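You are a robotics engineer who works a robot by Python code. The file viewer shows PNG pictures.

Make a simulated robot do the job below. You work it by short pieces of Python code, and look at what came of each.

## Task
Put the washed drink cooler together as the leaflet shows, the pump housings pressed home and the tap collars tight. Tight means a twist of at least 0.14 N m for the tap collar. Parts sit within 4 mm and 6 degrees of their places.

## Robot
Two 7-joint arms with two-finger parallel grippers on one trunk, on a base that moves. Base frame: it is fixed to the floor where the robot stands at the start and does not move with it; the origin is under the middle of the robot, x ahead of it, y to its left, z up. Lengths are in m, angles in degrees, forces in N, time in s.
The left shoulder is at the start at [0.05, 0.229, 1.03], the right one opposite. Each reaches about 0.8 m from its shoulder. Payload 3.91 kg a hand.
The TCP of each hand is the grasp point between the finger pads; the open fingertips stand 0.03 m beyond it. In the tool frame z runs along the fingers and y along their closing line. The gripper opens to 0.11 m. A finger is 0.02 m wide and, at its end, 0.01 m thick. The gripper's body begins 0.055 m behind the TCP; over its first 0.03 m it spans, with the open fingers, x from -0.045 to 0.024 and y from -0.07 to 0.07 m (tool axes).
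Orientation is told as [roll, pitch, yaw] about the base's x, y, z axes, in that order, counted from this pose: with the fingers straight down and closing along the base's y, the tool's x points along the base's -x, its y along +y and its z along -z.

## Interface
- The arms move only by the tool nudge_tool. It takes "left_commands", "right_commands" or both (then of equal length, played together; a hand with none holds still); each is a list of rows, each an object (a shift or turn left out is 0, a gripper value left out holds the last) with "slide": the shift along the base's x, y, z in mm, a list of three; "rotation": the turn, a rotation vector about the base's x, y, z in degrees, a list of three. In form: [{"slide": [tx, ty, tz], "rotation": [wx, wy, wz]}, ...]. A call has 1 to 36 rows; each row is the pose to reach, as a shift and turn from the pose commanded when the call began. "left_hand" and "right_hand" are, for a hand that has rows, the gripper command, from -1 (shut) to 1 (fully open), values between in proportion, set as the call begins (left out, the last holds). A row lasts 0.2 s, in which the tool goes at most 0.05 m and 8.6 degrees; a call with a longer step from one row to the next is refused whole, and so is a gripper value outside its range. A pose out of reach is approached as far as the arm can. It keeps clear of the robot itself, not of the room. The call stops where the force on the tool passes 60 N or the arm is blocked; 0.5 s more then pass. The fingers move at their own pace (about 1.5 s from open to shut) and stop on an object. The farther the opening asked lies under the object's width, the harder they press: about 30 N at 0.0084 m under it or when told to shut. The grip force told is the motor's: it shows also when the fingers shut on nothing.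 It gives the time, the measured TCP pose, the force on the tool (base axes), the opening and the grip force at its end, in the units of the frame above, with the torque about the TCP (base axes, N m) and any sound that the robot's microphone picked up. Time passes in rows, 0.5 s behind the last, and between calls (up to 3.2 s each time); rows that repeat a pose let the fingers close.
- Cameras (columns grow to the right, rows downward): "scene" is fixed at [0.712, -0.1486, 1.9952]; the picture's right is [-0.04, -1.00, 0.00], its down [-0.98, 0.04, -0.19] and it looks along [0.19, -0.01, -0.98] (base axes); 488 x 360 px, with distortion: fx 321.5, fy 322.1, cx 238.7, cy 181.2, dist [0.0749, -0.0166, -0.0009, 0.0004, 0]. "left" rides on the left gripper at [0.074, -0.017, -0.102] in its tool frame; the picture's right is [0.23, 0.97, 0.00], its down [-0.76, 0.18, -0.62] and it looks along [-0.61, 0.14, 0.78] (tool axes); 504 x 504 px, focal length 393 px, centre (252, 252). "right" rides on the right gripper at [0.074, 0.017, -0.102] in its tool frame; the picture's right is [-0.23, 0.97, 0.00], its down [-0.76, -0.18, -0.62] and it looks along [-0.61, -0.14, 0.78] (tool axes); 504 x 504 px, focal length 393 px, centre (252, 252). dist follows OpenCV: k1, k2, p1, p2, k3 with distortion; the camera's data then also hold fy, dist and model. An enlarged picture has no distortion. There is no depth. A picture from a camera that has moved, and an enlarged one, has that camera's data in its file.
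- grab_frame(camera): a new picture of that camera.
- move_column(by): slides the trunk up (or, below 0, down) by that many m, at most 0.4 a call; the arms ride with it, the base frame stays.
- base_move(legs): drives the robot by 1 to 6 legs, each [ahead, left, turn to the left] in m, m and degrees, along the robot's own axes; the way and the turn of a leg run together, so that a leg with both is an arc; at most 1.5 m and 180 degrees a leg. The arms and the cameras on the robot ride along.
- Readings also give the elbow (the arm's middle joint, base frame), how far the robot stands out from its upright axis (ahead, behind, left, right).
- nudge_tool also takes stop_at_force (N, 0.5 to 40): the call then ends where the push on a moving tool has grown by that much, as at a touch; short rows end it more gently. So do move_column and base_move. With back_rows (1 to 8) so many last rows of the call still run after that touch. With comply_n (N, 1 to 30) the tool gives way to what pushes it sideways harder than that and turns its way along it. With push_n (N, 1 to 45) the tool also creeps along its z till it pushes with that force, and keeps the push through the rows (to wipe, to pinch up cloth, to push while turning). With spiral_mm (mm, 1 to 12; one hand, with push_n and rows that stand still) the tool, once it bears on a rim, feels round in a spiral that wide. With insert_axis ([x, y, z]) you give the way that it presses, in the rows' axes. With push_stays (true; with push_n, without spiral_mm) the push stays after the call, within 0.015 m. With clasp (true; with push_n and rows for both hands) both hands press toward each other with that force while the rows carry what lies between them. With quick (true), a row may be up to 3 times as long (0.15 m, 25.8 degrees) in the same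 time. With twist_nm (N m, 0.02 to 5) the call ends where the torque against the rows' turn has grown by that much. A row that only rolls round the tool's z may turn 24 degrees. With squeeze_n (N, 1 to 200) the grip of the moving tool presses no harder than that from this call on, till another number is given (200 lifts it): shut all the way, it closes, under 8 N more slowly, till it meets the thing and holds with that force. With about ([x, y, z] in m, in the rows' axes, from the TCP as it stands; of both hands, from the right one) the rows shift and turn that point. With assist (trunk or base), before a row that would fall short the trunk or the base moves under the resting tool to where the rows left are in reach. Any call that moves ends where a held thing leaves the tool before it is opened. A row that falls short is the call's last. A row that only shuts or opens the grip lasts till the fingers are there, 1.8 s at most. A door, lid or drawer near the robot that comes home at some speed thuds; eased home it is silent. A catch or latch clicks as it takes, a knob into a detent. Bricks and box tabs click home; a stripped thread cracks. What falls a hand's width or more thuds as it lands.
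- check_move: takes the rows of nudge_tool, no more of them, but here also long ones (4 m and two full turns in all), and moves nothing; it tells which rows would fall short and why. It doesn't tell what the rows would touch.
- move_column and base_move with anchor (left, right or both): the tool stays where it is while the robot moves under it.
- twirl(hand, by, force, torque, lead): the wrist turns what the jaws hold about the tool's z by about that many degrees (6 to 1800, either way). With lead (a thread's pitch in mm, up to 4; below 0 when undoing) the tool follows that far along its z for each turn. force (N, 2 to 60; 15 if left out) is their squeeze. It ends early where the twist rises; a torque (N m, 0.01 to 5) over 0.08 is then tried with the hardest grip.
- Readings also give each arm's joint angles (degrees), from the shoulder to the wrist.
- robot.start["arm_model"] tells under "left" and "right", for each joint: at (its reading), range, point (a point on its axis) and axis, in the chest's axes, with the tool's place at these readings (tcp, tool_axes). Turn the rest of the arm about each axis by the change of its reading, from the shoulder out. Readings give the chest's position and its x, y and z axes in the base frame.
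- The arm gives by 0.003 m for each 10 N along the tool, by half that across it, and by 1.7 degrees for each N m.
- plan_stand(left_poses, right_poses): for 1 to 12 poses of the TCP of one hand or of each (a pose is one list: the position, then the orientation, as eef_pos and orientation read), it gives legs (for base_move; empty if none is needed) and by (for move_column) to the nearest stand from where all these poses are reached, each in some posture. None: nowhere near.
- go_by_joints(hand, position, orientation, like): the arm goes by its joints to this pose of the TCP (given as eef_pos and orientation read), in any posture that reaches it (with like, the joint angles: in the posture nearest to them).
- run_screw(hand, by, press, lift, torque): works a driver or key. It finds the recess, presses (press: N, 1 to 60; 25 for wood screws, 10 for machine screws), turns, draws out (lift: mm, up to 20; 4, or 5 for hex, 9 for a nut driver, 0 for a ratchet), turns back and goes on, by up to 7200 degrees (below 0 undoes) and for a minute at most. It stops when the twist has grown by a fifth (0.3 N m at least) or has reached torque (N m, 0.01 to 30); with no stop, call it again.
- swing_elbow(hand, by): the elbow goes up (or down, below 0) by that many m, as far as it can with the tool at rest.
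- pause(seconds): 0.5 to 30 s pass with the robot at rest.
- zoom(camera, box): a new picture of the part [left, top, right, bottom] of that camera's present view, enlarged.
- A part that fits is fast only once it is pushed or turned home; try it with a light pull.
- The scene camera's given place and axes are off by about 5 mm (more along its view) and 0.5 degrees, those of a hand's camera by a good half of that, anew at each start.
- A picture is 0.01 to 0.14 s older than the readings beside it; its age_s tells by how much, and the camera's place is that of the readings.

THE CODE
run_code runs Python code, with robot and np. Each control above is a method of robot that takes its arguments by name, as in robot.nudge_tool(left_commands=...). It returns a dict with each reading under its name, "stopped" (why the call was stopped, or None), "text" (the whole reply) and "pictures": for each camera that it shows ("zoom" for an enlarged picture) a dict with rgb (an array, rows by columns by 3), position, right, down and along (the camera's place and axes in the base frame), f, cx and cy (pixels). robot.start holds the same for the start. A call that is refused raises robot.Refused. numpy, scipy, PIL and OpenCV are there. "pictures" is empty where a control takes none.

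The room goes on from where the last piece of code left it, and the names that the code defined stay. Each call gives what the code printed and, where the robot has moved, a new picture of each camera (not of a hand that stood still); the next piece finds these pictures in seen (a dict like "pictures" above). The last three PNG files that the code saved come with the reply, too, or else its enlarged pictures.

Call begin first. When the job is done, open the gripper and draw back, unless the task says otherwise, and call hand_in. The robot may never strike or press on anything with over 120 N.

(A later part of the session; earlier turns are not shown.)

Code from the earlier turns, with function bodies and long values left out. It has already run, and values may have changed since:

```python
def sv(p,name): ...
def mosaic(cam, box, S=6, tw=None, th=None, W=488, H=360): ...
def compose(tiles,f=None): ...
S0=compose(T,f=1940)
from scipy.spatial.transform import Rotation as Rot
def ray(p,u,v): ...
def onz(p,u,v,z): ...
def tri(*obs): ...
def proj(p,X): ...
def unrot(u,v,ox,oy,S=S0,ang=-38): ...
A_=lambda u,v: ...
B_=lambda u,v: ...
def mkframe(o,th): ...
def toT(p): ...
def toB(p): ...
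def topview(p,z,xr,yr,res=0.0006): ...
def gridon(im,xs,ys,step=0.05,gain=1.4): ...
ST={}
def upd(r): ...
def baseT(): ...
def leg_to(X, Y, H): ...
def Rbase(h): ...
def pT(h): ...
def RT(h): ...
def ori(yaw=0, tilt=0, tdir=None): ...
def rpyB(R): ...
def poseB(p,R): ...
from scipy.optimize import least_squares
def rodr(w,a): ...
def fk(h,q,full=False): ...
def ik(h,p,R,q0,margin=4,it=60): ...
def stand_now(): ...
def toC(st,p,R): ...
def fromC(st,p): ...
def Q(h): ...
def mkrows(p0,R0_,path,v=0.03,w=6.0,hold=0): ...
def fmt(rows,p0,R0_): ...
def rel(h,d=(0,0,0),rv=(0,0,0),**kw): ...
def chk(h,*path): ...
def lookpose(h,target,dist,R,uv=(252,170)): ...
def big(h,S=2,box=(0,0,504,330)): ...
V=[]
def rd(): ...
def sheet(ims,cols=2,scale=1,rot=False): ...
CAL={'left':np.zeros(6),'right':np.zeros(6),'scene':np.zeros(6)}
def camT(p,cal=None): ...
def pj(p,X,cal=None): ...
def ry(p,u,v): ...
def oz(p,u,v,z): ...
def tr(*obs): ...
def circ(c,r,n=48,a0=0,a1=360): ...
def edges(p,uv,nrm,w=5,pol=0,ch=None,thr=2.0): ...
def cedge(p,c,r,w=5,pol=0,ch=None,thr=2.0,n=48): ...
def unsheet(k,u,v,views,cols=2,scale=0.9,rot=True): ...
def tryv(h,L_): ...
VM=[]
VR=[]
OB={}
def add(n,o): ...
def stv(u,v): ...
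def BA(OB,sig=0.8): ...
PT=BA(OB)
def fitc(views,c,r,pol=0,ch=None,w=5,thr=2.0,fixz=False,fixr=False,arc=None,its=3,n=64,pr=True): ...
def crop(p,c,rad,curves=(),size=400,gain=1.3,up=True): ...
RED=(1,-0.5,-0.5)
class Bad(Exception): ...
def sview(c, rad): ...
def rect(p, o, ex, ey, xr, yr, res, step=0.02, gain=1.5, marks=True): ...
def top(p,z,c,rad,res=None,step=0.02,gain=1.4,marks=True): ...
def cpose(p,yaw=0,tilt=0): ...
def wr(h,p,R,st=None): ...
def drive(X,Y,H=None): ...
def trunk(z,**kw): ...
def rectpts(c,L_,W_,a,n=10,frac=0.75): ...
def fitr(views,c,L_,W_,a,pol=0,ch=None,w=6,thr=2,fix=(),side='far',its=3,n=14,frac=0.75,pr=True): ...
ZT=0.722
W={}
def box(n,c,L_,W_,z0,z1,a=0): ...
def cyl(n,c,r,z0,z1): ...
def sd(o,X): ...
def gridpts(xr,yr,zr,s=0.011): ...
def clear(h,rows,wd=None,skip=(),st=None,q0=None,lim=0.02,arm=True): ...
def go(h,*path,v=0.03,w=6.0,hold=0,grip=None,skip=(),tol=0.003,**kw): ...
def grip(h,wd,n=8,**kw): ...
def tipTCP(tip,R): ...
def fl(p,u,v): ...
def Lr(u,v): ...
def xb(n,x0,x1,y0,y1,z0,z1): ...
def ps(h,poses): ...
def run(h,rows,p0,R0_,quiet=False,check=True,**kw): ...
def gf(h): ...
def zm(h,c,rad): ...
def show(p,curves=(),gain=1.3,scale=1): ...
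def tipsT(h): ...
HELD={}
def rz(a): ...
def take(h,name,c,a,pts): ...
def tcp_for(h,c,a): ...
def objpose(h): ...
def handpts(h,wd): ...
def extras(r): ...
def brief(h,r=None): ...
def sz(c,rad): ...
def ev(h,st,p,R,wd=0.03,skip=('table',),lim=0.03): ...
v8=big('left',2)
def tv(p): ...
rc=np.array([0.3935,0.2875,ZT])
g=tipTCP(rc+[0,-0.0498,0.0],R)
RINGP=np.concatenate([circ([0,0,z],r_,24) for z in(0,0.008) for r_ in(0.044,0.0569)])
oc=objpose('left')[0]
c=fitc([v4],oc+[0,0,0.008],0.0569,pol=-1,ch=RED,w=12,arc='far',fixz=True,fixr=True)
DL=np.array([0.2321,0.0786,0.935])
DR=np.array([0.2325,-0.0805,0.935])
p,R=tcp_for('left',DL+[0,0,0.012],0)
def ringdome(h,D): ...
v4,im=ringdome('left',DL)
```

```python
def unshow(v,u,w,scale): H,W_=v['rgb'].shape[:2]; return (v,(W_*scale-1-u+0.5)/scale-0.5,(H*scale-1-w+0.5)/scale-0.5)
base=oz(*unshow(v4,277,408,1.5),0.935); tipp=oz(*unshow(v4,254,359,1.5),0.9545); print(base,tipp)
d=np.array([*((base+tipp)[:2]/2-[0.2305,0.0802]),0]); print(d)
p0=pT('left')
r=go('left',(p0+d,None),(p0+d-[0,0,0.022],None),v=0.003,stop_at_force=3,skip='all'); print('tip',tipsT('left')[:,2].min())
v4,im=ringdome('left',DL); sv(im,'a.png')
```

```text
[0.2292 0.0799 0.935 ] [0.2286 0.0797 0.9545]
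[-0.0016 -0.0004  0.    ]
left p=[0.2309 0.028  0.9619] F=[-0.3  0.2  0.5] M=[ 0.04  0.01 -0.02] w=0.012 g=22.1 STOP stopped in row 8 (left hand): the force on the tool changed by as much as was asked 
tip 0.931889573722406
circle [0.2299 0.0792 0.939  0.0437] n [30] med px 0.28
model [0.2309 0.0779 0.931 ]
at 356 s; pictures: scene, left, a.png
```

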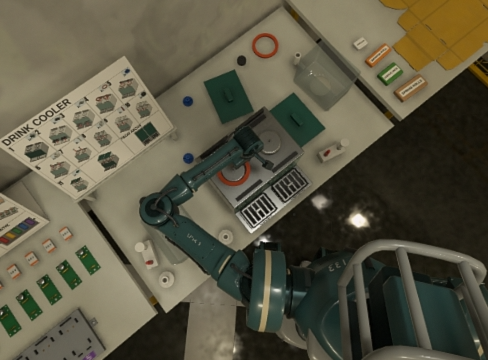

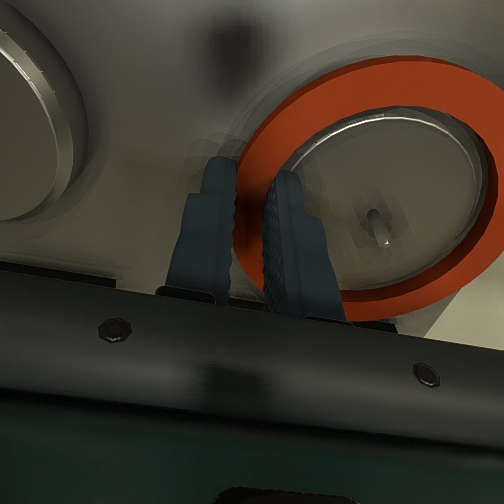

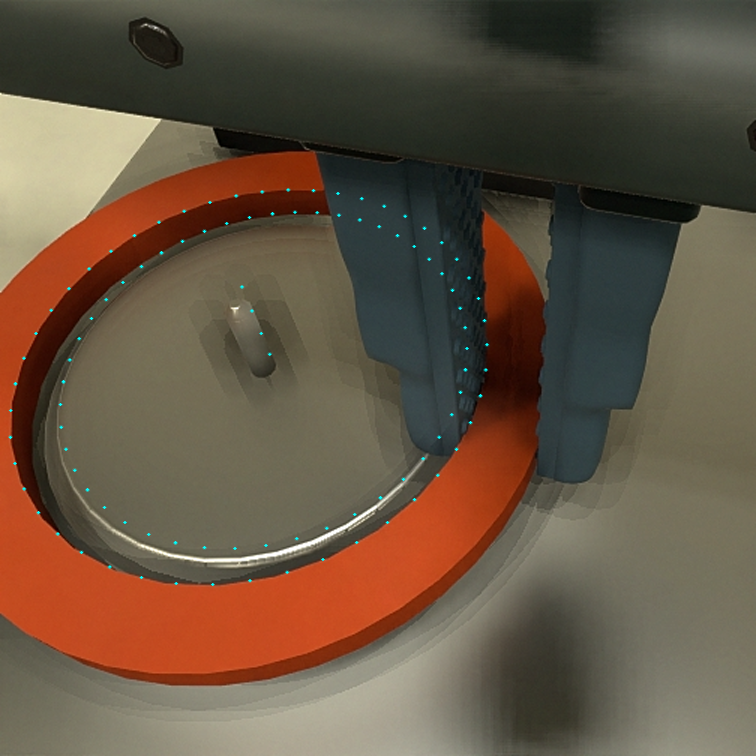

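```python
rel('left',(0,0,0.0005),skip='all',quiet=True)
grip('left',0.026); HELD.pop('left')
rel('left',(0,0,0.04),skip='all',v=0.015)
go('left',lookpose('left',DL-[0,0,0.02],0.26,ori(0,0)),grip=0.06,hold=2)
v4=tv(zm('left',DL-[0,0,0.02],0.075)); sv(show(v4,[circ([*DL[:2],0.914],0.0569)],1.5,1.2),'a.png')
```

```text
left p=[0.231  0.0281 0.9619] F=[ 0.1 -0.1  0.2] M=[ 0.01 -0.01  0.02] w=0.0263 g=0.1  
left p=[0.2313 0.0282 1.0026] F=[ 0.1 -0.5 -0.2] M=[ 0.   -0.01  0.02] w=0.0263 g=0.1  
left p=[0.1914 0.0708 1.0448] F=[-0.4  0.1 -0.1] M=[ 0.01 -0.02  0.01] w=0.0604 g=0.2
at 360 s; pictures: scene, left, a.png
```

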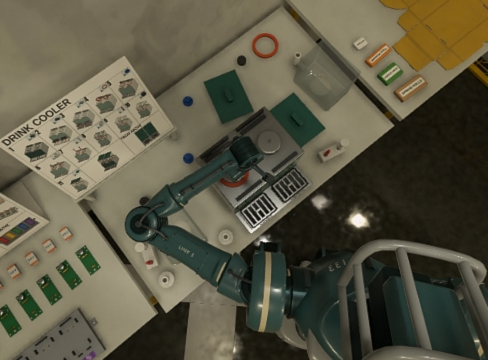

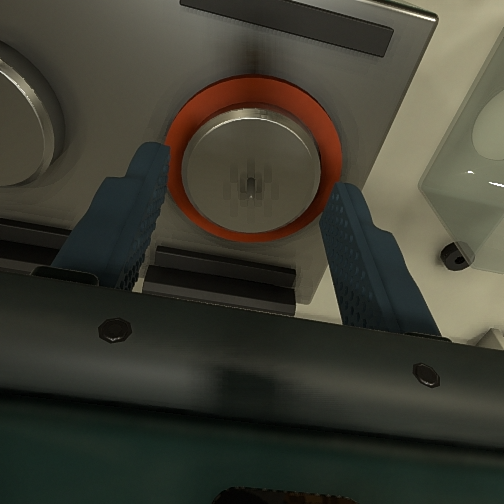

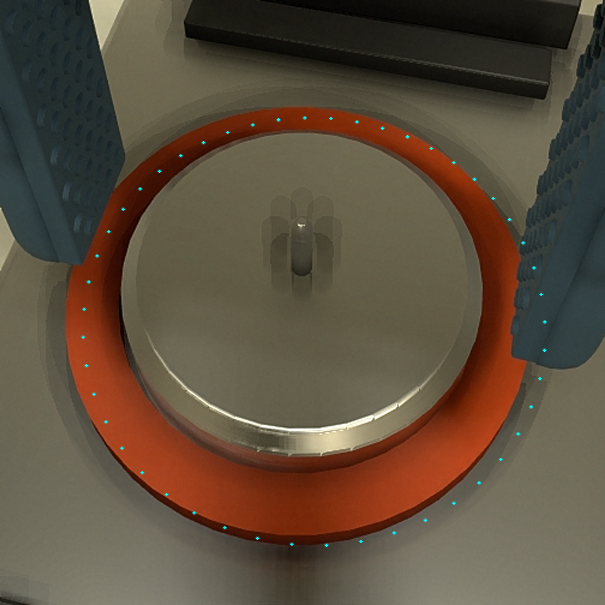

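```python
VC=[]
go('left',([0.232,0.079,1.03],ori(60,0)),grip=0.11,hold=3); print(Q('left'))
for yaw in(60,5,-50,-105,-160,-215):
    go('left',([0.232,0.079,1.025],ori(yaw,0)),hold=3,w=8,quiet=True); VC.append(zm('left',DL-[0,0,0.01],0.07))
sv(sheet([show(v,[circ(DL,0.0386),DL+[0,0,0.021]],1.4,0.9) for v in VC],3),'a.png')
```

```text
left p=[0.2321 0.0784 1.029 ] F=[0.2 0.2 0.3] M=[ 0.01  0.   -0.01] w=0.1097 g=0.0  
[ 78.2  72.7 -73.7 116.1  89.4 -96.1 148.2]
at 374 s; pictures: scene, left, a.png
```

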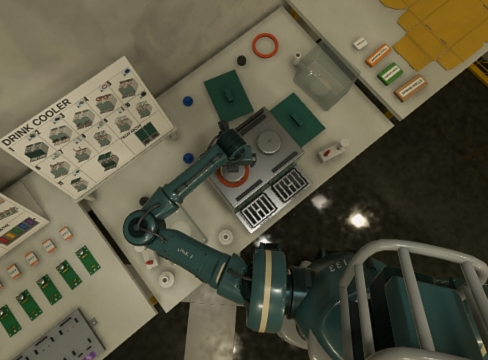

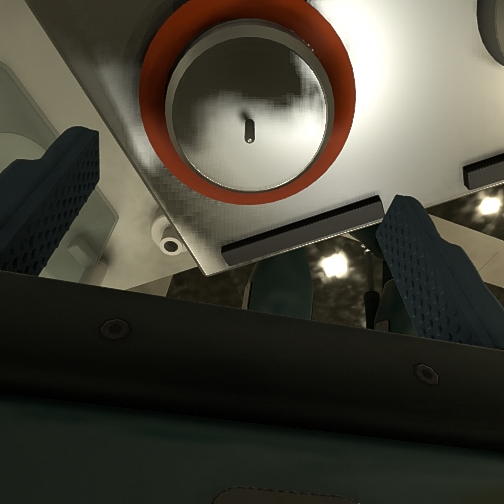

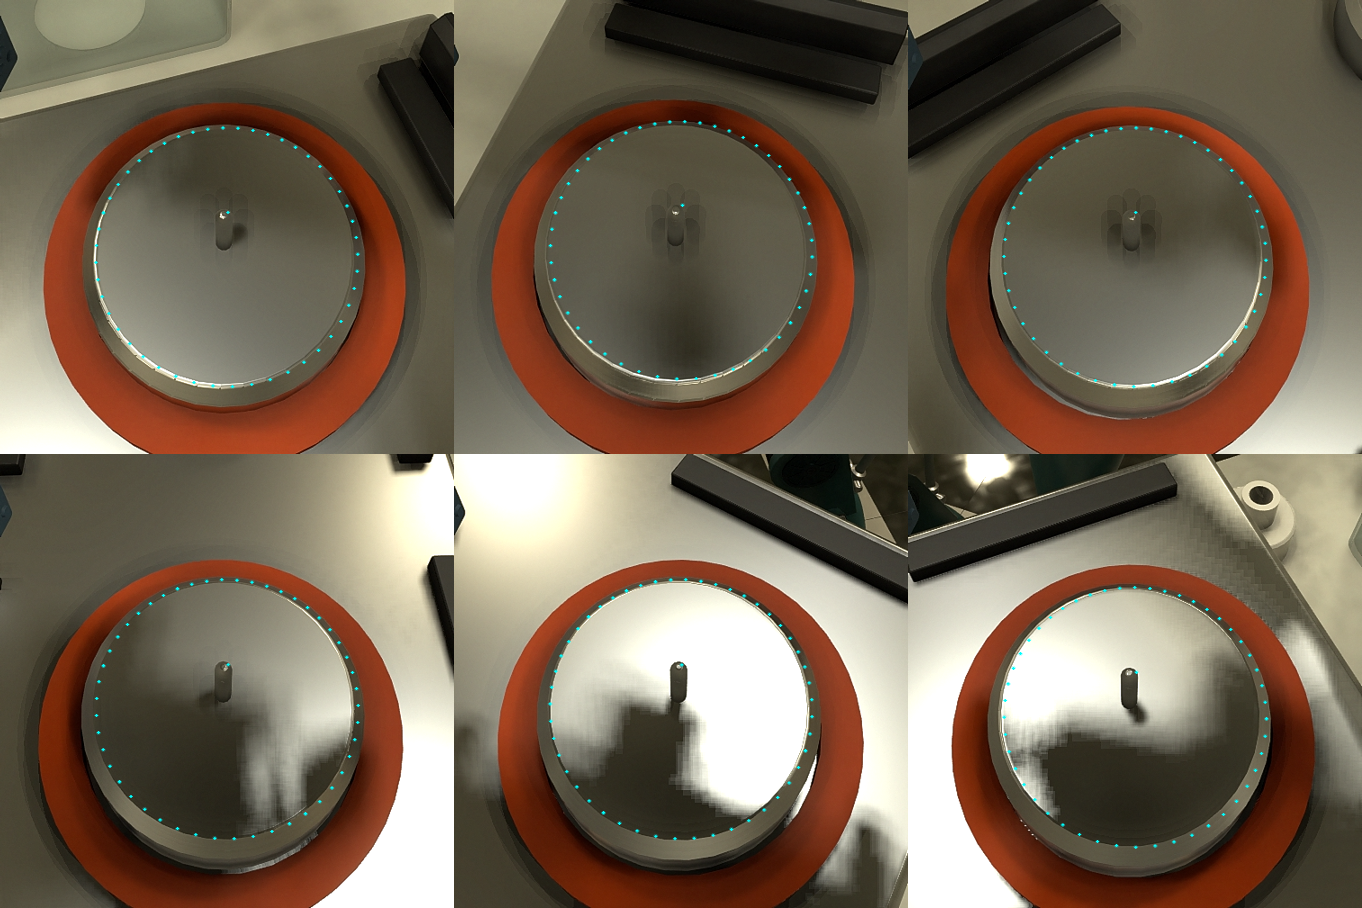

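```python
def av(p):
    if 'p' not in p or p['cam']=='scene': return p
    q=tv(p); q['position']=(q['position']+p['position'])/2
    for k in('right','down','along'): q[k]=(q[k]+p[k])/2
    return q
def cobs(v,c,r,**kw):
    x=fitc([v],c,r,fixz=True,pr=False,**kw); return (v,*pj(v,x[:3])),x
OB2={k:list(v) for k,v in OB.items()}
OB2['dL']=[]; OB2['dR']=[]
for v in VC:
    c0=DL+camT(v)[1]@[0.0015,0,0]; o,x=cobs(v,c0,0.0386,w=4); print(x); OB2['dL'].append(o)
for v in(VM[0],VM[1],S0): OB2['dL'].append(cobs(v,DL,0.0386,w=4)[0])
for v in(VM[0],VR[0],VR[1],S0): OB2['dR'].append(cobs(v,DR,0.0386,w=4)[0])
for n,r_,pol in(('T',0.0082,1),('HA',0.0081,1),('HB',0.0081,1),('TH',0.0169,0),('TH2',0.0169,0)):
    OB2[n]=[cobs(v,oz(v,u,w,PT[n][2]),r_,pol=pol,w=3)[0] for v,u,w in OB[n]]
def BA2(OB,zfix={}):
    names=list(OB); X0=np.array([tr(*OB[n])[0] for n in names]); cams=['left','right','scene']
    vs={id(p):p for n in names for p,_,_ in OB[n] if p['cam']!='scene'}; ids=list(vs); A_={i:av(vs[i]) for i in ids}
    base={i:camT(A_[i],np.zeros(6)) for i in ids}; base[id(S0)]=camT(S0,np.zeros(6))
    pri=np.r_[[0.003]*3,[0.005]*3,[0.003]*3,[0.005]*3,[0.005,0.005,0.01],[0.009]*3]; nv=len(ids)
    def res(x):
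        c=dict(zip(cams,x[:18].reshape(3,6))); dv=dict(zip(ids,x[18:18+3*nv].reshape(-1,3))); X=x[18+3*nv:].reshape(-1,3); o=[x[:18]/pri,x[18:18+3*nv]/0.0007]
        Rc={k:Rot.from_rotvec(v[3:]).as_matrix() for k,v in c.items()}
        for n,Xn in zip(names,X):
            if n in zfix: o.append([(Xn[2]-zfix[n])/0.0005])
            for p,u,v in OB[n]:
                o0,R=base[id(p)]; d=(Xn-o0-R@c[p['cam']][:3]-dv.get(id(p),0))@R@Rc[p['cam']]
                o.append((np.array([p['cx'],p['cy']])+p['f']*d[:2]/d[2]-[u,v])/(0.5 if n in('T','HA','HB','TH','TH2','dL','dR') else 1.5))
        return np.concatenate(o)
    s=least_squares(res,np.r_[np.concatenate([CAL[c] for c in cams]),np.zeros(3*nv),X0.ravel()],loss='soft_l1',x_scale=0.001)
    cov=np.linalg.inv(s.jac.T@s.jac)
    for i,c in enumerate(cams): CAL[c]=s.x[6*i:6*i+6]; print(c,CAL[c][:3]*1000,np.degrees(CAL[c][3:]),'sd',np.sqrt(np.diag(cov))[6*i:6*i+3]*1000)
    print('view shifts rms',s.x[18:18+3*nv].std()*1000)
    PT=dict(zip(names,s.x[18+3*nv:].reshape(-1,3))); print(PT); return PT
CAL0={k:v.copy() for k,v in CAL.items()}
PT=BA2(OB2,{'dL':0.9322,'dR':0.9322})
x=fitc([av(v) for v in VC],[*PT['dL'][:2],0.916],0.0569,pol=-1,ch=RED,w=10,arc='far')
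for v in VC: print(fitc([av(v)],x[:3],0.0569,pol=-1,ch=RED,w=8,arc='far',fixr=True,pr=False))
```

```text
[0.2312 0.0791 0.935  0.0381]
[0.2316 0.0804 0.935  0.0389]
[0.2322 0.0797 0.935  0.0383]
[0.2333 0.0789 0.935  0.0383]
[0.2327 0.0785 0.935  0.0384]
[0.2316 0.0772 0.935  0.0381]
left [1.5016 1.3496 2.2715] [ 0.0986 -0.137   0.1107] sd [0.4801 0.6711 1.0505]
right [ 0.7405  0.3409 -0.7427] [0.0189 0.1615 0.1835] sd [0.836  0.9916 1.3136]
scene [ 0.6047 -1.9934 -3.1724] [ 0.04   -0.0801 -0.2144] sd [2.5856 2.4963 1.6806]
view shifts rms 0.38893621296400194
{'T': array([0.06  , 0.3692, 0.7793]), 'HA': array([0.0791, 0.2399, 0.7714]), 'HB': array([0.0957, 0.5075, 0.7707]), 'TH': array([0.2378, 0.4975, 0.8309]), 'I': array([0.4264, 0.1643, 0.7353]), 'pL': array([0.2315, 0.0782, 0.9538]), 'pR': array([ 0.2321, -0.0799,  0.9537]), 'lFR': array([ 0.1702, -0.3551,  0.7293]), 'lBR': array([ 0.3751, -0.3571,  0.728 ]), 'TH2': array([ 0.0733, -0.3283,  0.8307]), 'lFL': array([ 0.1719, -0.2113,  0.7297]), 'lBL': array([ 0.3761, -0.2121,  0.728 ]), 'T2': array([ 0.4767, -0.4531,  0.7759]), 'dL': array([0.2321, 0.0791, 0.9321]), 'dR': array([ 0.2327, -0.0804,  0.9323])}
circle [0.2327 0.0797 0.9175 0.0566] n [34, 33, 34, 34, 34, 34] med px 0.5
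[0.2332 0.0798 0.9161 0.0569]
[0.2327 0.0805 0.9168 0.0569]
[0.2329 0.0795 0.9167 0.0569]
[0.233  0.0795 0.9168 0.0569]
[0.2326 0.08   0.9169 0.0569]
[0.2319 0.0799 0.9161 0.0569]
at 374 s; pictures: none, as the robot has not moved
```

```python
ZT=0.72; DL=PT['dL'].copy(); DR=PT['dR'].copy(); box('table',(0.36,0),0.72,1.17,0.69,ZT)
for s,D in(('L',DL),('R',DR)): cyl('dome'+s,D,0.043,0.9,0.932); cyl('pin'+s,D,0.003,0.93,0.955)
cyl('ringL',DL,0.057,0.9,0.917)
r2=fitc([S0,VR[5]],[0.613,-0.40,0.728],0.0569,pol=-1,ch=RED,w=15,arc='far',fixr=True,fixz=True)
i2=fitc([S0,v8],[0.62,0.016,0.724],0.0215,pol=-1,ch=(-0.5,-0.5,1),w=8)
i1=fitc([S0,V[0],V[5]],[0.425,0.163,0.724],0.0215,pol=-1,ch=(-0.5,-0.5,1),w=8)
for yaw,tilt in((-45,25),(-45,32),(-30,30)):
    R=ori(yaw,tilt); g=tipTCP(np.array([*r2[:2],ZT+0.005])+rz(yaw)@[0,-0.0498,0],R)
    for st in((-0.27,-0.40,-62,1.13),(-0.26,-0.36,-70,1.13)): ev('left',st,g,R,skip=('table','ring2'))
print('impeller')
for yaw,tilt in((-15,25),(-15,35),(-30,35)):
    R=ori(yaw,tilt); g=tipTCP(np.array([*i2[:2],ZT+0.012]),R)
    for st in((-0.26,0.0,-70,1.16),(-0.26,0.05,-70,1.12),(-0.21,0.05,-74,1.08)): ev('left',st,g,R,skip=('table','imp2'))
```

```text
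circle [ 0.6184 -0.3999  0.728   0.0569] n [34, 34] med px 0.48
circle [0.6237 0.0164 0.7245 0.0224] n [63, 61] med px 0.59
circle [0.4255 0.1643 0.7225 0.0221] n [64, 55, 61] med px 0.73
[ -0.27  -0.4  -62.     1.13] (0.599, -0.206) q [ 57.  68. -95.  31. 134. -41. -38.] e 0 elb [ 0.26 -0.3   1.06] {('body', 'tap2'): 0.0211}
[ -0.26  -0.36 -70.     1.13] (0.584, -0.206) q [  61.   79. -110.   42.  144.  -33.  -35.] e 0 elb [ 0.28 -0.29  1.09] {('body', 'tap2'): 0.0211}
[ -0.27  -0.4  -62.     1.13] (0.587, -0.218) q [ 54.  73. -96.  40. 142. -30. -43.] e 0 elb [ 0.25 -0.28  1.07] {('body', 'tap2'): 0.0182}
[ -0.26  -0.36 -70.     1.13] (0.572, -0.218) q [  61.   82. -113.   49.  157.  -23.  -46.] e 0 elb [ 0.28 -0.27  1.09] {('body', 'tap2'): 0.0182}
[ -0.27  -0.4  -62.     1.13] (0.586, -0.214) q [ 58.  71. -97.  41. 118. -29.  -7.] e 0 elb [ 0.26 -0.29  1.06] {('cam', 'bowl2'): 0.022, ('body', 'tap2'): 0.0225}
[ -0.26  -0.36 -70.     1.13] (0.571, -0.214) q [  61.   80. -108.   49.  122.  -23.   -1.] e 0 elb [ 0.28 -0.28  1.09] {('cam', 'bowl2'): 0.022, ('body', 'tap2'): 0.0225}
impeller
[ -0.26   0.   -70.     1.16] (0.606, -0.229) q [  47.   72. -112.   22.  156.  -33.  -15.] e 0 elb [0.27 0.05 1.08] {}
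[ -0.26   0.05 -70.     1.12] (0.594, -0.189) q [  62.   77. -110.   35.  126.  -35.    6.] e 0 elb [0.28 0.11 1.07] {}
[ -0.21   0.05 -74.     1.08] (0.532, -0.149) q [  81.   99. -115.   67.   92.  -37.   32.] e 0 elb [0.31 0.18 1.08] {}
[ -0.26   0.   -70.     1.16] (0.585, -0.248) q [  43.   80. -104.   41.  144.  -13.   -6.] e 0 elb [0.27 0.09 1.1 ] {}
[ -0.26   0.05 -70.     1.12] (0.57, -0.208) q [  66.   83. -116.   50.  105.  -18.   28.] e 0 elb [0.28 0.14 1.09] {}
[ -0.21   0.05 -74.     1.08] (0.507, -0.168) q [  80.  103. -117.   76.   69.  -27.   54.] e 0 elb [0.3  0.2  1.08] {}
[ -0.26   0.   -70.     1.16] (0.598, -0.248) q [ 17.  76. -67.  32. 160. -25. -46.] e 0 elb [0.26 0.1  1.08] {('fore', 'fence'): 0.0271, ('wrist', 'lshelf'): 0.0107, ('fore', 'lshelf'): 0.0207, ('wrist', 'leg1'): 0.03, ('wrist', 'leaf1'): 0.0105, ('fore', 'leaf1'): 0.0186, ('wrist', 'leaf2'): 0.0134, ('fore', 'leaf2'): 0.0234}
[ -0.26   0.05 -70.     1.12] (0.581, -0.208) q [  61.   82. -116.   44.  154.  -19.  -31.] e 0 elb [0.28 0.14 1.08] {('wrist', 'lshelf'): 0.0107, ('fore', 'lshelf'): 0.0207, ('wrist', 'leg1'): 0.03, ('wrist', 'leaf1'): 0.0105, ('fore', 'leaf1'): 0.0129, ('wrist', 'leaf2'): 0.0134, ('fore', 'leaf2'): 0.0233}
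[ -0.21   0.05 -74.     1.08] (0.519, -0.168) q [  83.  105. -120.   71.   97.  -21.   13.] e 0 elb [0.3  0.21 1.08] {('wrist', 'lshelf'): 0.0107, ('fore', 'lshelf'): 0.0203, ('wrist', 'leg1'): 0.03, ('wrist', 'leaf1'): 0.0105, ('fore', 'leaf1'): 0.0026, ('wrist', 'leaf2'): 0.0134, ('fore', 'leaf2'): 0.0138}
at 374 s; pictures: none, as the robot has not moved
```

```python
go('left',([0.232,0.079,1.06],ori(-130,0)),([0.232,0.079,1.10],ori(-45,0)),([0.25,0.0,1.15],ori(-35,25)),w=8,grip=0.035)
drive(-0.31,-0.2); trunk(1.11); drive(-0.31,-0.38,-70); drive(-0.255,-0.38); print(pT('left'),pT('right'))
rc=np.array([*r2[:2],ZT]); cyl('ring2',rc,0.057,ZT,0.728)
R=ori(-30,25); g=tipTCP(rc+[0,0,0.005]+rz(-30)@[0,-0.0498,0],R); print(clear('left',[(g,R)]),wr('left',g,R))
go('left',([0.52,-0.40,1.03],R),(g+[-0.01,0.005,0.15],R),(g+[0,0,0.04],R),hold=2); print(Q('left'),toT(ST['left_elbow']))
v4=tv(zm('left',rc+[0,0,0.008],0.08))
ci=fitc([v4],[*rc[:2],0.728],0.0437,pol=1,ch=RED,w=12,arc='near',fixz=True,fixr=True)
sv(show(v4,[circ(ci[:3],0.0569),circ(ci[:3],0.0437),tipsT('left')]),'a.png')
```

```text
left p=[0.2502 0.0001 1.1521] F=[-0.8  0.1 -0.9] M=[ 0.01 -0.06 -0.01] w=0.0354 g=0.0  
stand [ -0.307  -0.196 -44.88    1.216]
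chest 1.1092
stand [ -0.313  -0.382 -70.08    1.11 ]
stand [ -0.255  -0.38  -69.88    1.108]
[ 0.1728 -0.7116  1.0441] [-0.7094 -0.6745  1.0024]
{('fing', 'table'): 0.0008, ('fing', 'ring2'): -0.003} (0.568, -0.184)
left p=[ 0.5819 -0.4356  0.7934] F=[ 0.5  0.3 -0.4] M=[ 0.01  0.01 -0.01] w=0.0354 g=0.0  
[  68.    89.  -101.    57.   106.8  -37.5    5.1] [ 0.2765 -0.2589  1.0968]
circle [ 0.6191 -0.4022  0.728   0.0437] n [33] med px 0.28
at 395 s; pictures: scene, right, left, a.png
```

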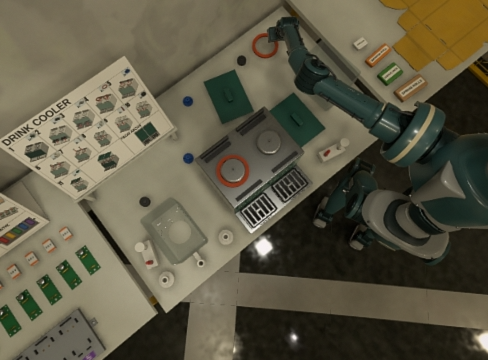

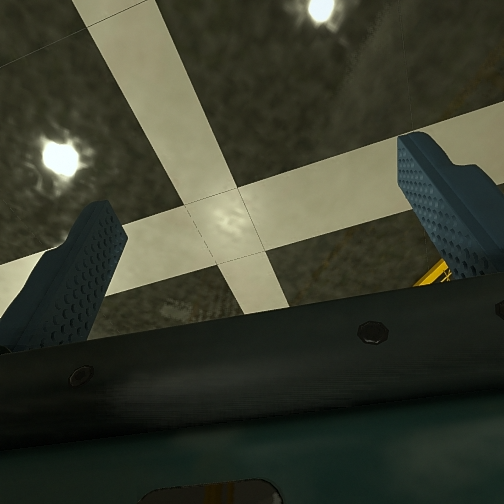

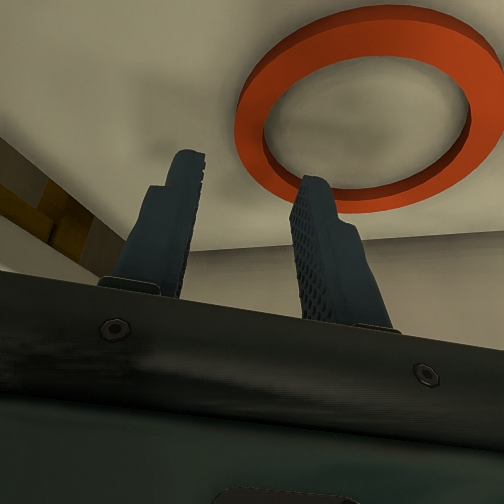

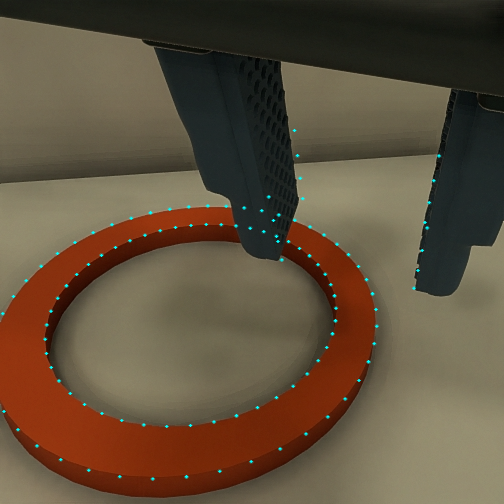

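```python
rc=np.array([*ci[:2],ZT]); g=tipTCP(rc+[0,0,0.0042]+rz(-30)@[0.004,-0.0498,0],R)
r=go('left',(g+[0,0,0.012],R),(g-[0,0,0.006],R),v=0.003,stop_at_force=3,skip=('ring2','table')); print('tip',tipsT('left')[:,2].min())
rel('left',(0,0,0.0007),skip='all')
grip('left',0,squeeze_n=28)
HELD['left']=dict(n='ring2',c=R.T@(rc-g-[0,0,0.0007]),R=R.T@rz(-30),pts=RINGP); W.pop('ring2')
rel('left',(0,0,0.03),skip='all',v=0.01,hold=5)
oc=objpose('left')[0]; v4=tv(zm('left',oc,0.08))
ci=fitc([v4],oc+[0,0,0.008],0.0437,pol=1,ch=RED,w=12,arc='near',fixr=True); print(oc)
sv(show(v4,[circ(oc+[0,0,0.008],0.0569),circ(oc+[0,0,0.008],0.0437)]),'a.png')
```

```text
left p=[ 0.5856 -0.4427  0.7513] F=[-0.7  0.3  0.1] M=[ 0.02 -0.02  0.02] w=0.0354 g=0.0 STOP stopped in row 17 (left hand): the force on the tool changed by as much as was asked 
tip 0.7198783214375811
left p=[ 0.5877 -0.4418  0.7519] F=[ 0.4 -0.4 -0.5] M=[-0.02 -0.04  0.03] w=0.0354 g=0.0  
left p=[ 0.5876 -0.4418  0.7521] F=[-0.2  0.1  0.3] M=[-0.    0.03  0.  ] w=0.0125 g=29.9  
left p=[ 0.5861 -0.4412  0.7831] F=[-0.2  0.1 -0.2] M=[ 0.02  0.04 -0.05] w=0.0125 g=30.0  
circle [ 0.6191 -0.4026  0.7574  0.0437] n [24] med px 0.25
[ 0.6186 -0.4026  0.7509]
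at 404 s; pictures: scene, left, a.png
```

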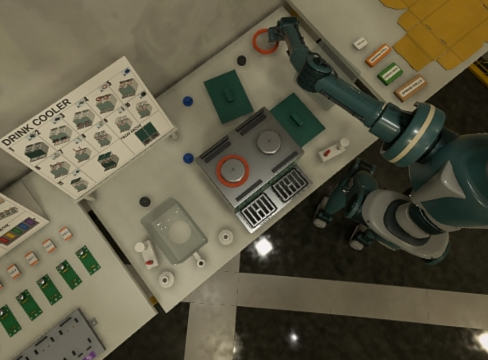

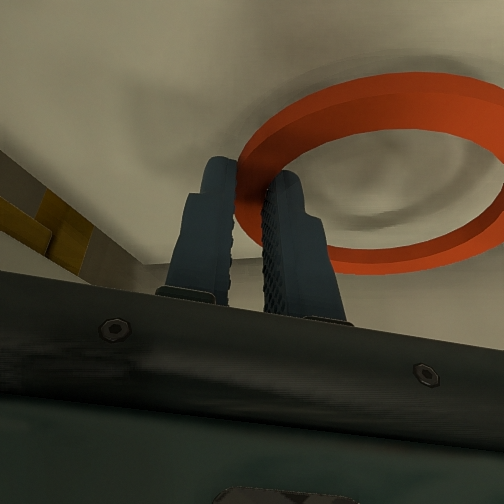

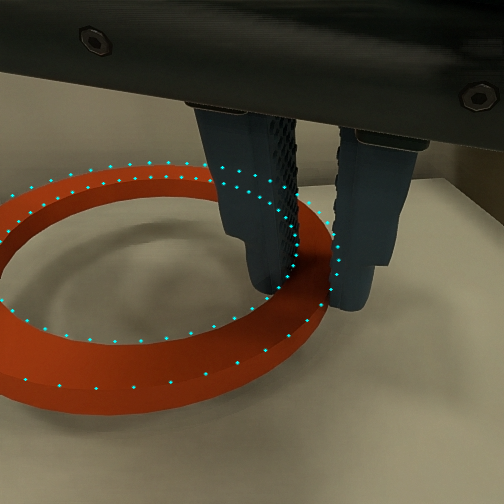

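```python
go('left',(pT('left')+[-0.005,0.003,0.12],None),([0.52,-0.42,1.03],None),([0.22,-0.62,1.05],ori(-60,25)),skip=('table',))
drive(-0.32,-0.38); trunk(1.17); drive(-0.32,-0.22,0)
p,R=tcp_for('left',DR+[0,0,0.012],0); print(pT('left'),p,wr('left',p,R))
go('left',([p[0],p[1],1.04],R),(p,R),hold=2)
v4,im=ringdome('left',DR); sv(im,'a.png')
```

```text
left p=[ 0.2199 -0.621   1.0479] F=[ 0.4 -0.3  0.2] M=[-0.02  0.02 -0.02] w=0.0125 g=30.4  
stand [ -0.317  -0.377 -70.08    1.11 ]
chest 1.1715
stand [-0.317 -0.216  0.12   1.171]
[0.07   0.1433 1.1091] [ 0.224  -0.1302  0.9764] (0.436, -0.022)
left p=[ 0.223  -0.1291  0.9754] F=[ 0.1  0.1 -0.4] M=[-0.   -0.02 -0.01] w=0.0125 g=30.0  
circle [ 0.2307 -0.0798  0.9513  0.0437] n [24] med px 0.51
model [ 0.2318 -0.0794  0.9433]
at 420 s; pictures: scene, right, left, a.png
```

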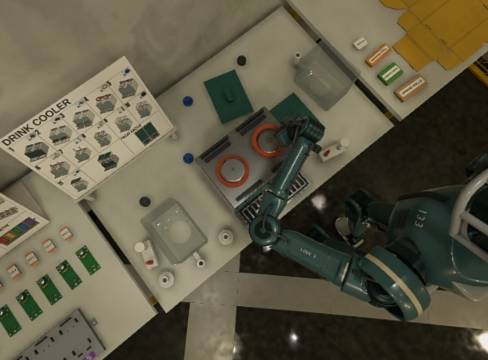

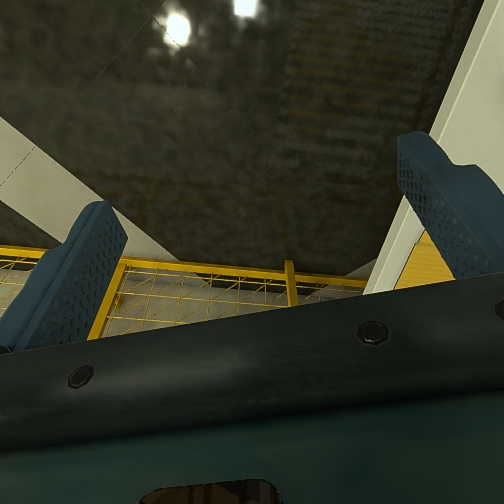

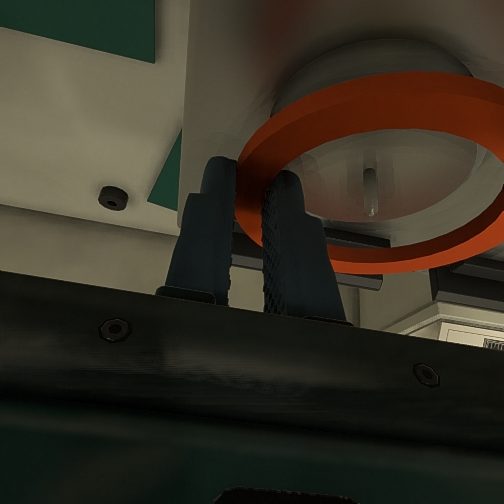

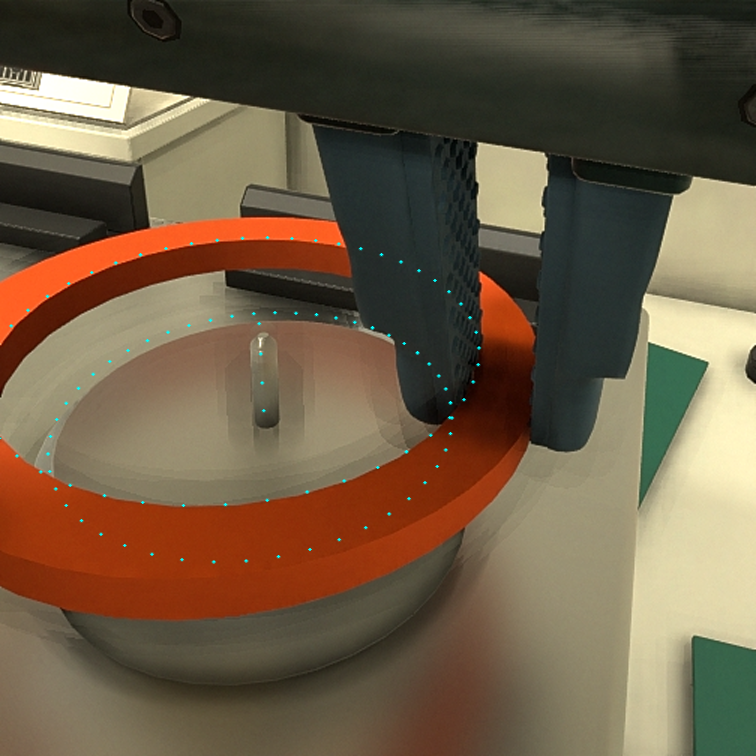

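```python
r=rel('left',(0,0,-0.022),v=0.003,stop_at_force=3,skip='all'); print('tip',tipsT('left')[:,2].min())
v4,im=ringdome('left',DR); sv(im,'a.png')
```

```text
left p=[ 0.2251 -0.1285  0.9629] F=[ 0.1 -0.5  0.3] M=[-0.01  0.02 -0.03] w=0.0125 g=30.0 STOP stopped in row 7 (left hand): the force on the tool changed by as much as was asked 
tip 0.9314811049618049
circle [ 0.2328 -0.0791  0.9389  0.0437] n [24] med px 0.5
model [ 0.234  -0.0787  0.9309]
at 422 s; pictures: scene, left, a.png
```

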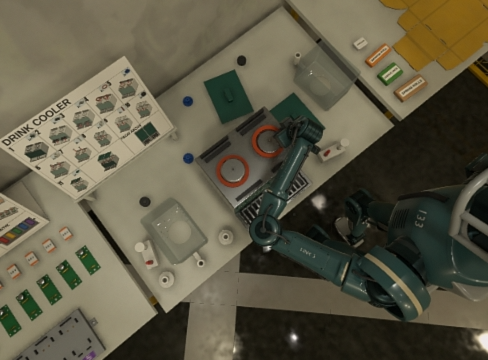

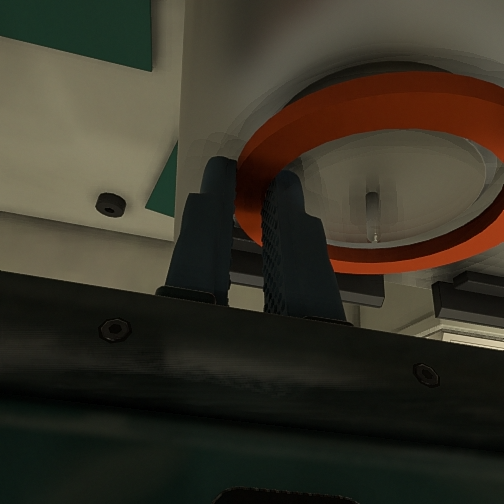

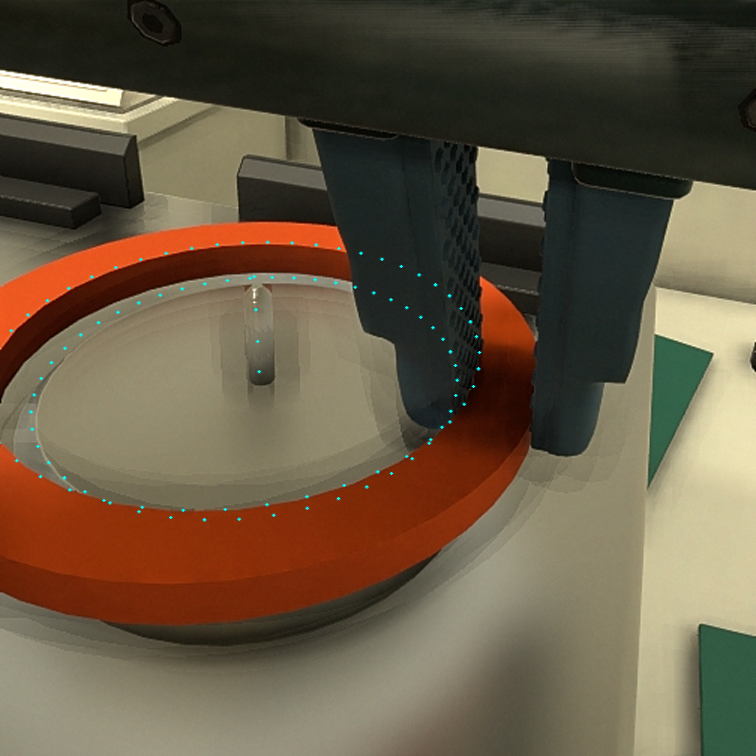

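```python
rel('left',(-0.001,-0.0015,0.0007),skip='all',quiet=True,hold=1)
grip('left',0.026); HELD.pop('left')
rel('left',(-0.005,0,0.04),skip='all',v=0.015)
go('left',([DR[0]-0.01,DR[1],1.03],ori(-20,0)),grip=0.11,hold=3)
va=av(zm('left',DR-[0,0,0.02],0.075))
go('left',([DR[0],DR[1],1.03],ori(-130,0)),hold=3,w=8)
vb=av(zm('left',DR-[0,0,0.02],0.075))
for v in(va,vb): x=fitc([v],[*DR[:2],0.9167],0.0569,pol=-1,ch=RED,w=10,arc='far',fixr=True)
sv(sheet([show(v,[circ([*DR[:2],0.9167],0.0569)],1.4,1) for v in(va,vb)]),'a.png'); cyl('ringR',DR,0.057,0.9,0.917)
```

```text
left p=[ 0.2244 -0.1309  0.9636] F=[-0.1  0.   0.4] M=[-0.    0.01  0.01] w=0.0262 g=0.1  
left p=[ 0.2186 -0.1302  1.0033] F=[ 0.   1.4 -1.1] M=[-0.02  0.   -0.01] w=0.0262 g=0.0  
left p=[ 0.2239 -0.0804  1.03  ] F=[-0.1 -0.1 -0.2] M=[ 0.01  0.02 -0.02] w=0.1099 g=0.1  
left p=[ 0.2321 -0.0815  1.0303] F=[ 0.2 -0.1 -0.1] M=[ 0.01  0.01 -0.04] w=0.1099 g=0.1  
circle [ 0.2328 -0.0814  0.9171  0.0569] n [34] med px 0.02
circle [ 0.2335 -0.0822  0.9165  0.0569] n [34] med px 0.06
at 431 s; pictures: scene, left, a.png
```

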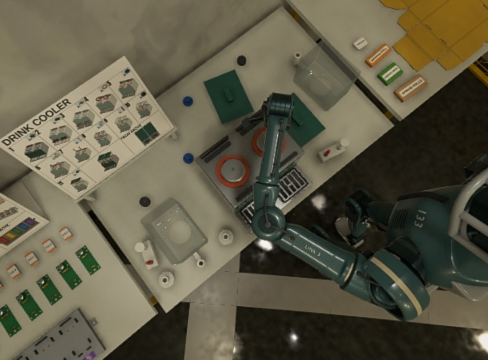

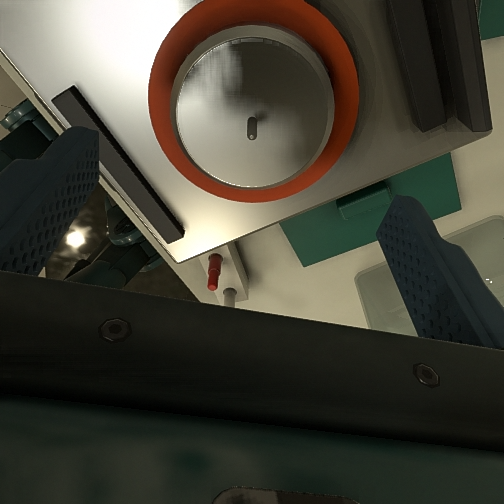

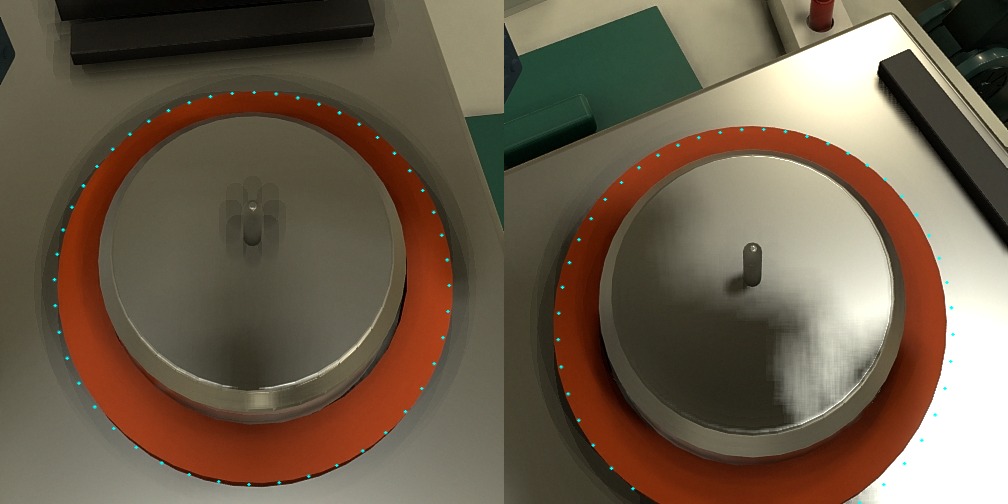

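```python
go('left',([0.2,-0.05,1.08],ori(-60,0)),([0.10,0.1,1.09],ori(-10,0)),w=8,grip=0.065)
drive(-0.31,0.08); trunk(1.21); drive(-0.31,0.08,-45); drive(-0.275,0.08)
ic=np.array([*i1[:2],ZT]); R=ori(-60,0); g=tipTCP(ic+[0,0,0.001],R); print(clear('left',[(g,R)]),wr('left',g,R))
go('left',([g[0],g[1],1.05],R),(g+[0,0,0.06],R),hold=2)
va=av(zm('left',ic+[0,0,0.008],0.035))
sv(sheet([show(va,gain=2),top(va,0.732,ic,0.03,step=0.01,gain=2),top(S0,0.732,ic,0.03,step=0.01,gain=2)],3),'a.png')
```

```text
left p=[0.1001 0.1005 1.0893] F=[-0.2  0.7  0.3] M=[-0.01  0.01  0.04] w=0.0648 g=0.0  
stand [-0.309  0.08   0.12   1.173]
chest 1.2095
stand [ -0.31   0.08 -44.98   1.21]
stand [ -0.274   0.083 -44.98    1.211]
{('fing', 'table'): 0.001, ('body', 'mach'): 0.0141, ('fing', 'imp1'): 0.0094, ('body', 'lshelf'): 0.0095} (0.572, -0.27)
near {('body', 'lshelf'): 0.0032}
left p=[0.4239 0.1649 0.8104] F=[ 0.6 -0.3 -0.8] M=[-0.03 -0.    0.  ] w=0.0648 g=0.1
at 447 s; pictures: scene, right, left, a.png
```

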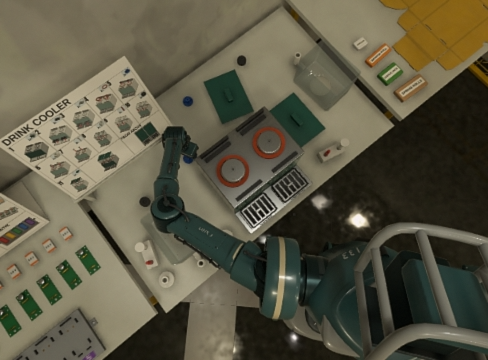

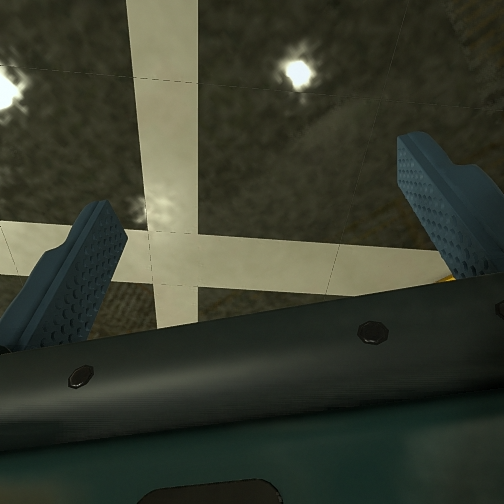

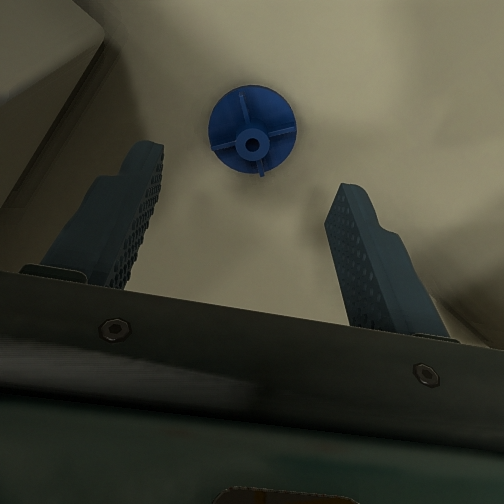

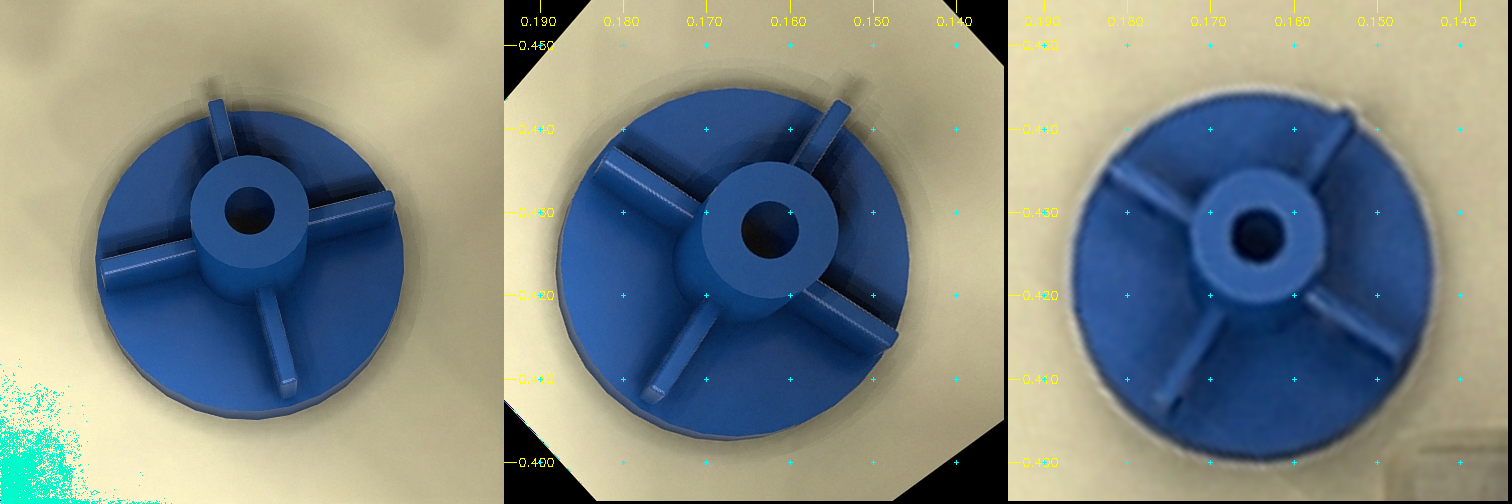

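```python
ic=np.array([0.4258,0.1645,ZT]); R=ori(-32,0); g=tipTCP(ic+[0,0,0.0015],R)
go('left',(g+[-0.002,0,0.06],R),(g+[0,0,0.025],R),hold=1,tol=0.001)
r=go('left',(g,R),v=0.004,stop_at_force=3,skip=('imp1','table'))
grip('left',0,squeeze_n=15)
IMPP=np.concatenate([circ([0,0,z],0.022,12) for z in(0,0.013)])
HELD['left']=dict(n='imp1',c=R.T@(ic-g),R=R.T@rz(-32),pts=IMPP); W.pop('imp1')
rel('left',(0,0,0.03),skip='all',v=0.015,hold=2)
go('left',(pT('left')+[0,0,0.26],None),skip=('table',),hold=2)
oc=objpose('left')[0]; va=tv(zm('left',oc+[0,0,0.008],0.035)); print(oc)
hb=fitc([va],oc+[0,0,0.018],0.008,w=14,fixz=True); ho=fitc([va],hb[:3],0.0032,w=8,pol=1,fixz=True)
sv(show(va,[circ(oc+[0,0,0.018],0.008,24),circ(oc+[0,0,0.018],0.0032,12),circ(oc+[0,0,0.003],0.022)],gain=1.5),'a.png')
```

```text
near {('body', 'lshelf'): 0.0061}
left p=[0.4265 0.163  0.7768] F=[0.1 0.3 0.1] M=[-0.01 -0.03  0.  ] w=0.0648 g=0.2  
left p=[0.4249 0.1652 0.7502] F=[-0.9  0.3 -0.5] M=[ 0.01 -0.02  0.02] w=0.0648 g=0.0  
left p=[0.4272 0.1657 0.7509] F=[0.1 0.1 0.1] M=[ 0.03 -0.02 -0.03] w=0.0429 g=13.5  
left p=[0.4276 0.1669 0.7803] F=[-0.6 -0.2  0.6] M=[-0.03  0.01  0.02] w=0.0429 g=13.9  
left p=[0.4262 0.165  1.0404] F=[-0.4  0.3  0.7] M=[ 0.02 -0.02  0.01] w=0.0429 g=13.9  
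[0.4263 0.1651 1.0089]
circle [0.4249 0.1661 1.0269 0.0079] n [62] med px 0.04
circle [0.4249 0.1661 1.0269 0.0033] n [64] med px 0.01
at 457 s; pictures: scene, left, a.png
```

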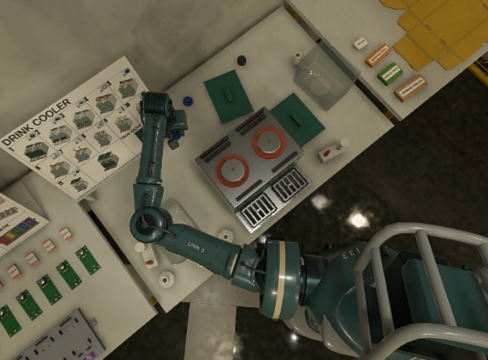

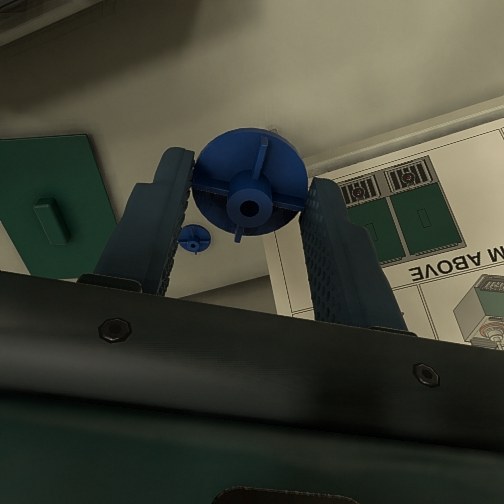

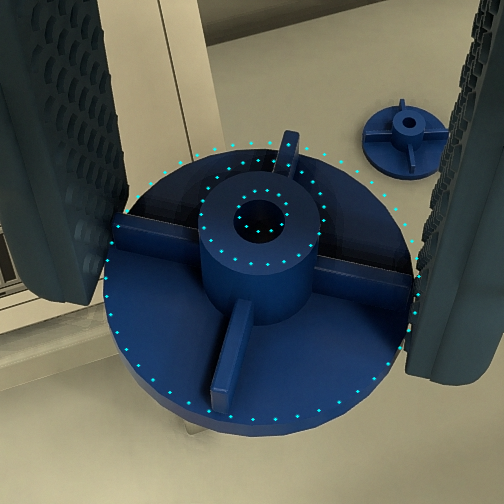

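```python
dsc=fitc([va],oc+[0,0,0.003],0.022,w=14,fixz=True,arc='far',pol=-1,ch=(-0.5,-0.5,1))
HELD['left']['c'][0]+=0.0012; print(HELD['left']['c'])
p,R=tcp_for('left',DL+[0,0,0.028],-32)
go('left',([p[0],p[1],1.04],R),(p,R),hold=3)
def domefit(h,D,pr=True):
    v=tv(zm(h,D,0.06)); x=fitc([v],D,0.0386,w=6,fixz=True,fixr=True,pr=pr); return v,x
va,x=domefit('left',DL); print(objpose('left')[0])
sv(show(va,[circ(x[:3],x[3])],1.5),'a.png')
```

```text
circle [0.4256 0.1659 1.0119 0.0217] n [31] med px 0.23
[0.0012 0.     0.0315]
left p=[0.232  0.078  0.9908] F=[-0.1  0.1 -0. ] M=[ 0.01 -0.01 -0.01] w=0.0429 g=13.2  
circle [0.2312 0.0797 0.9321 0.0386] n [38] med px 0.87
[0.2309 0.0784 0.9593]
at 460 s; pictures: scene, left, a.png
```

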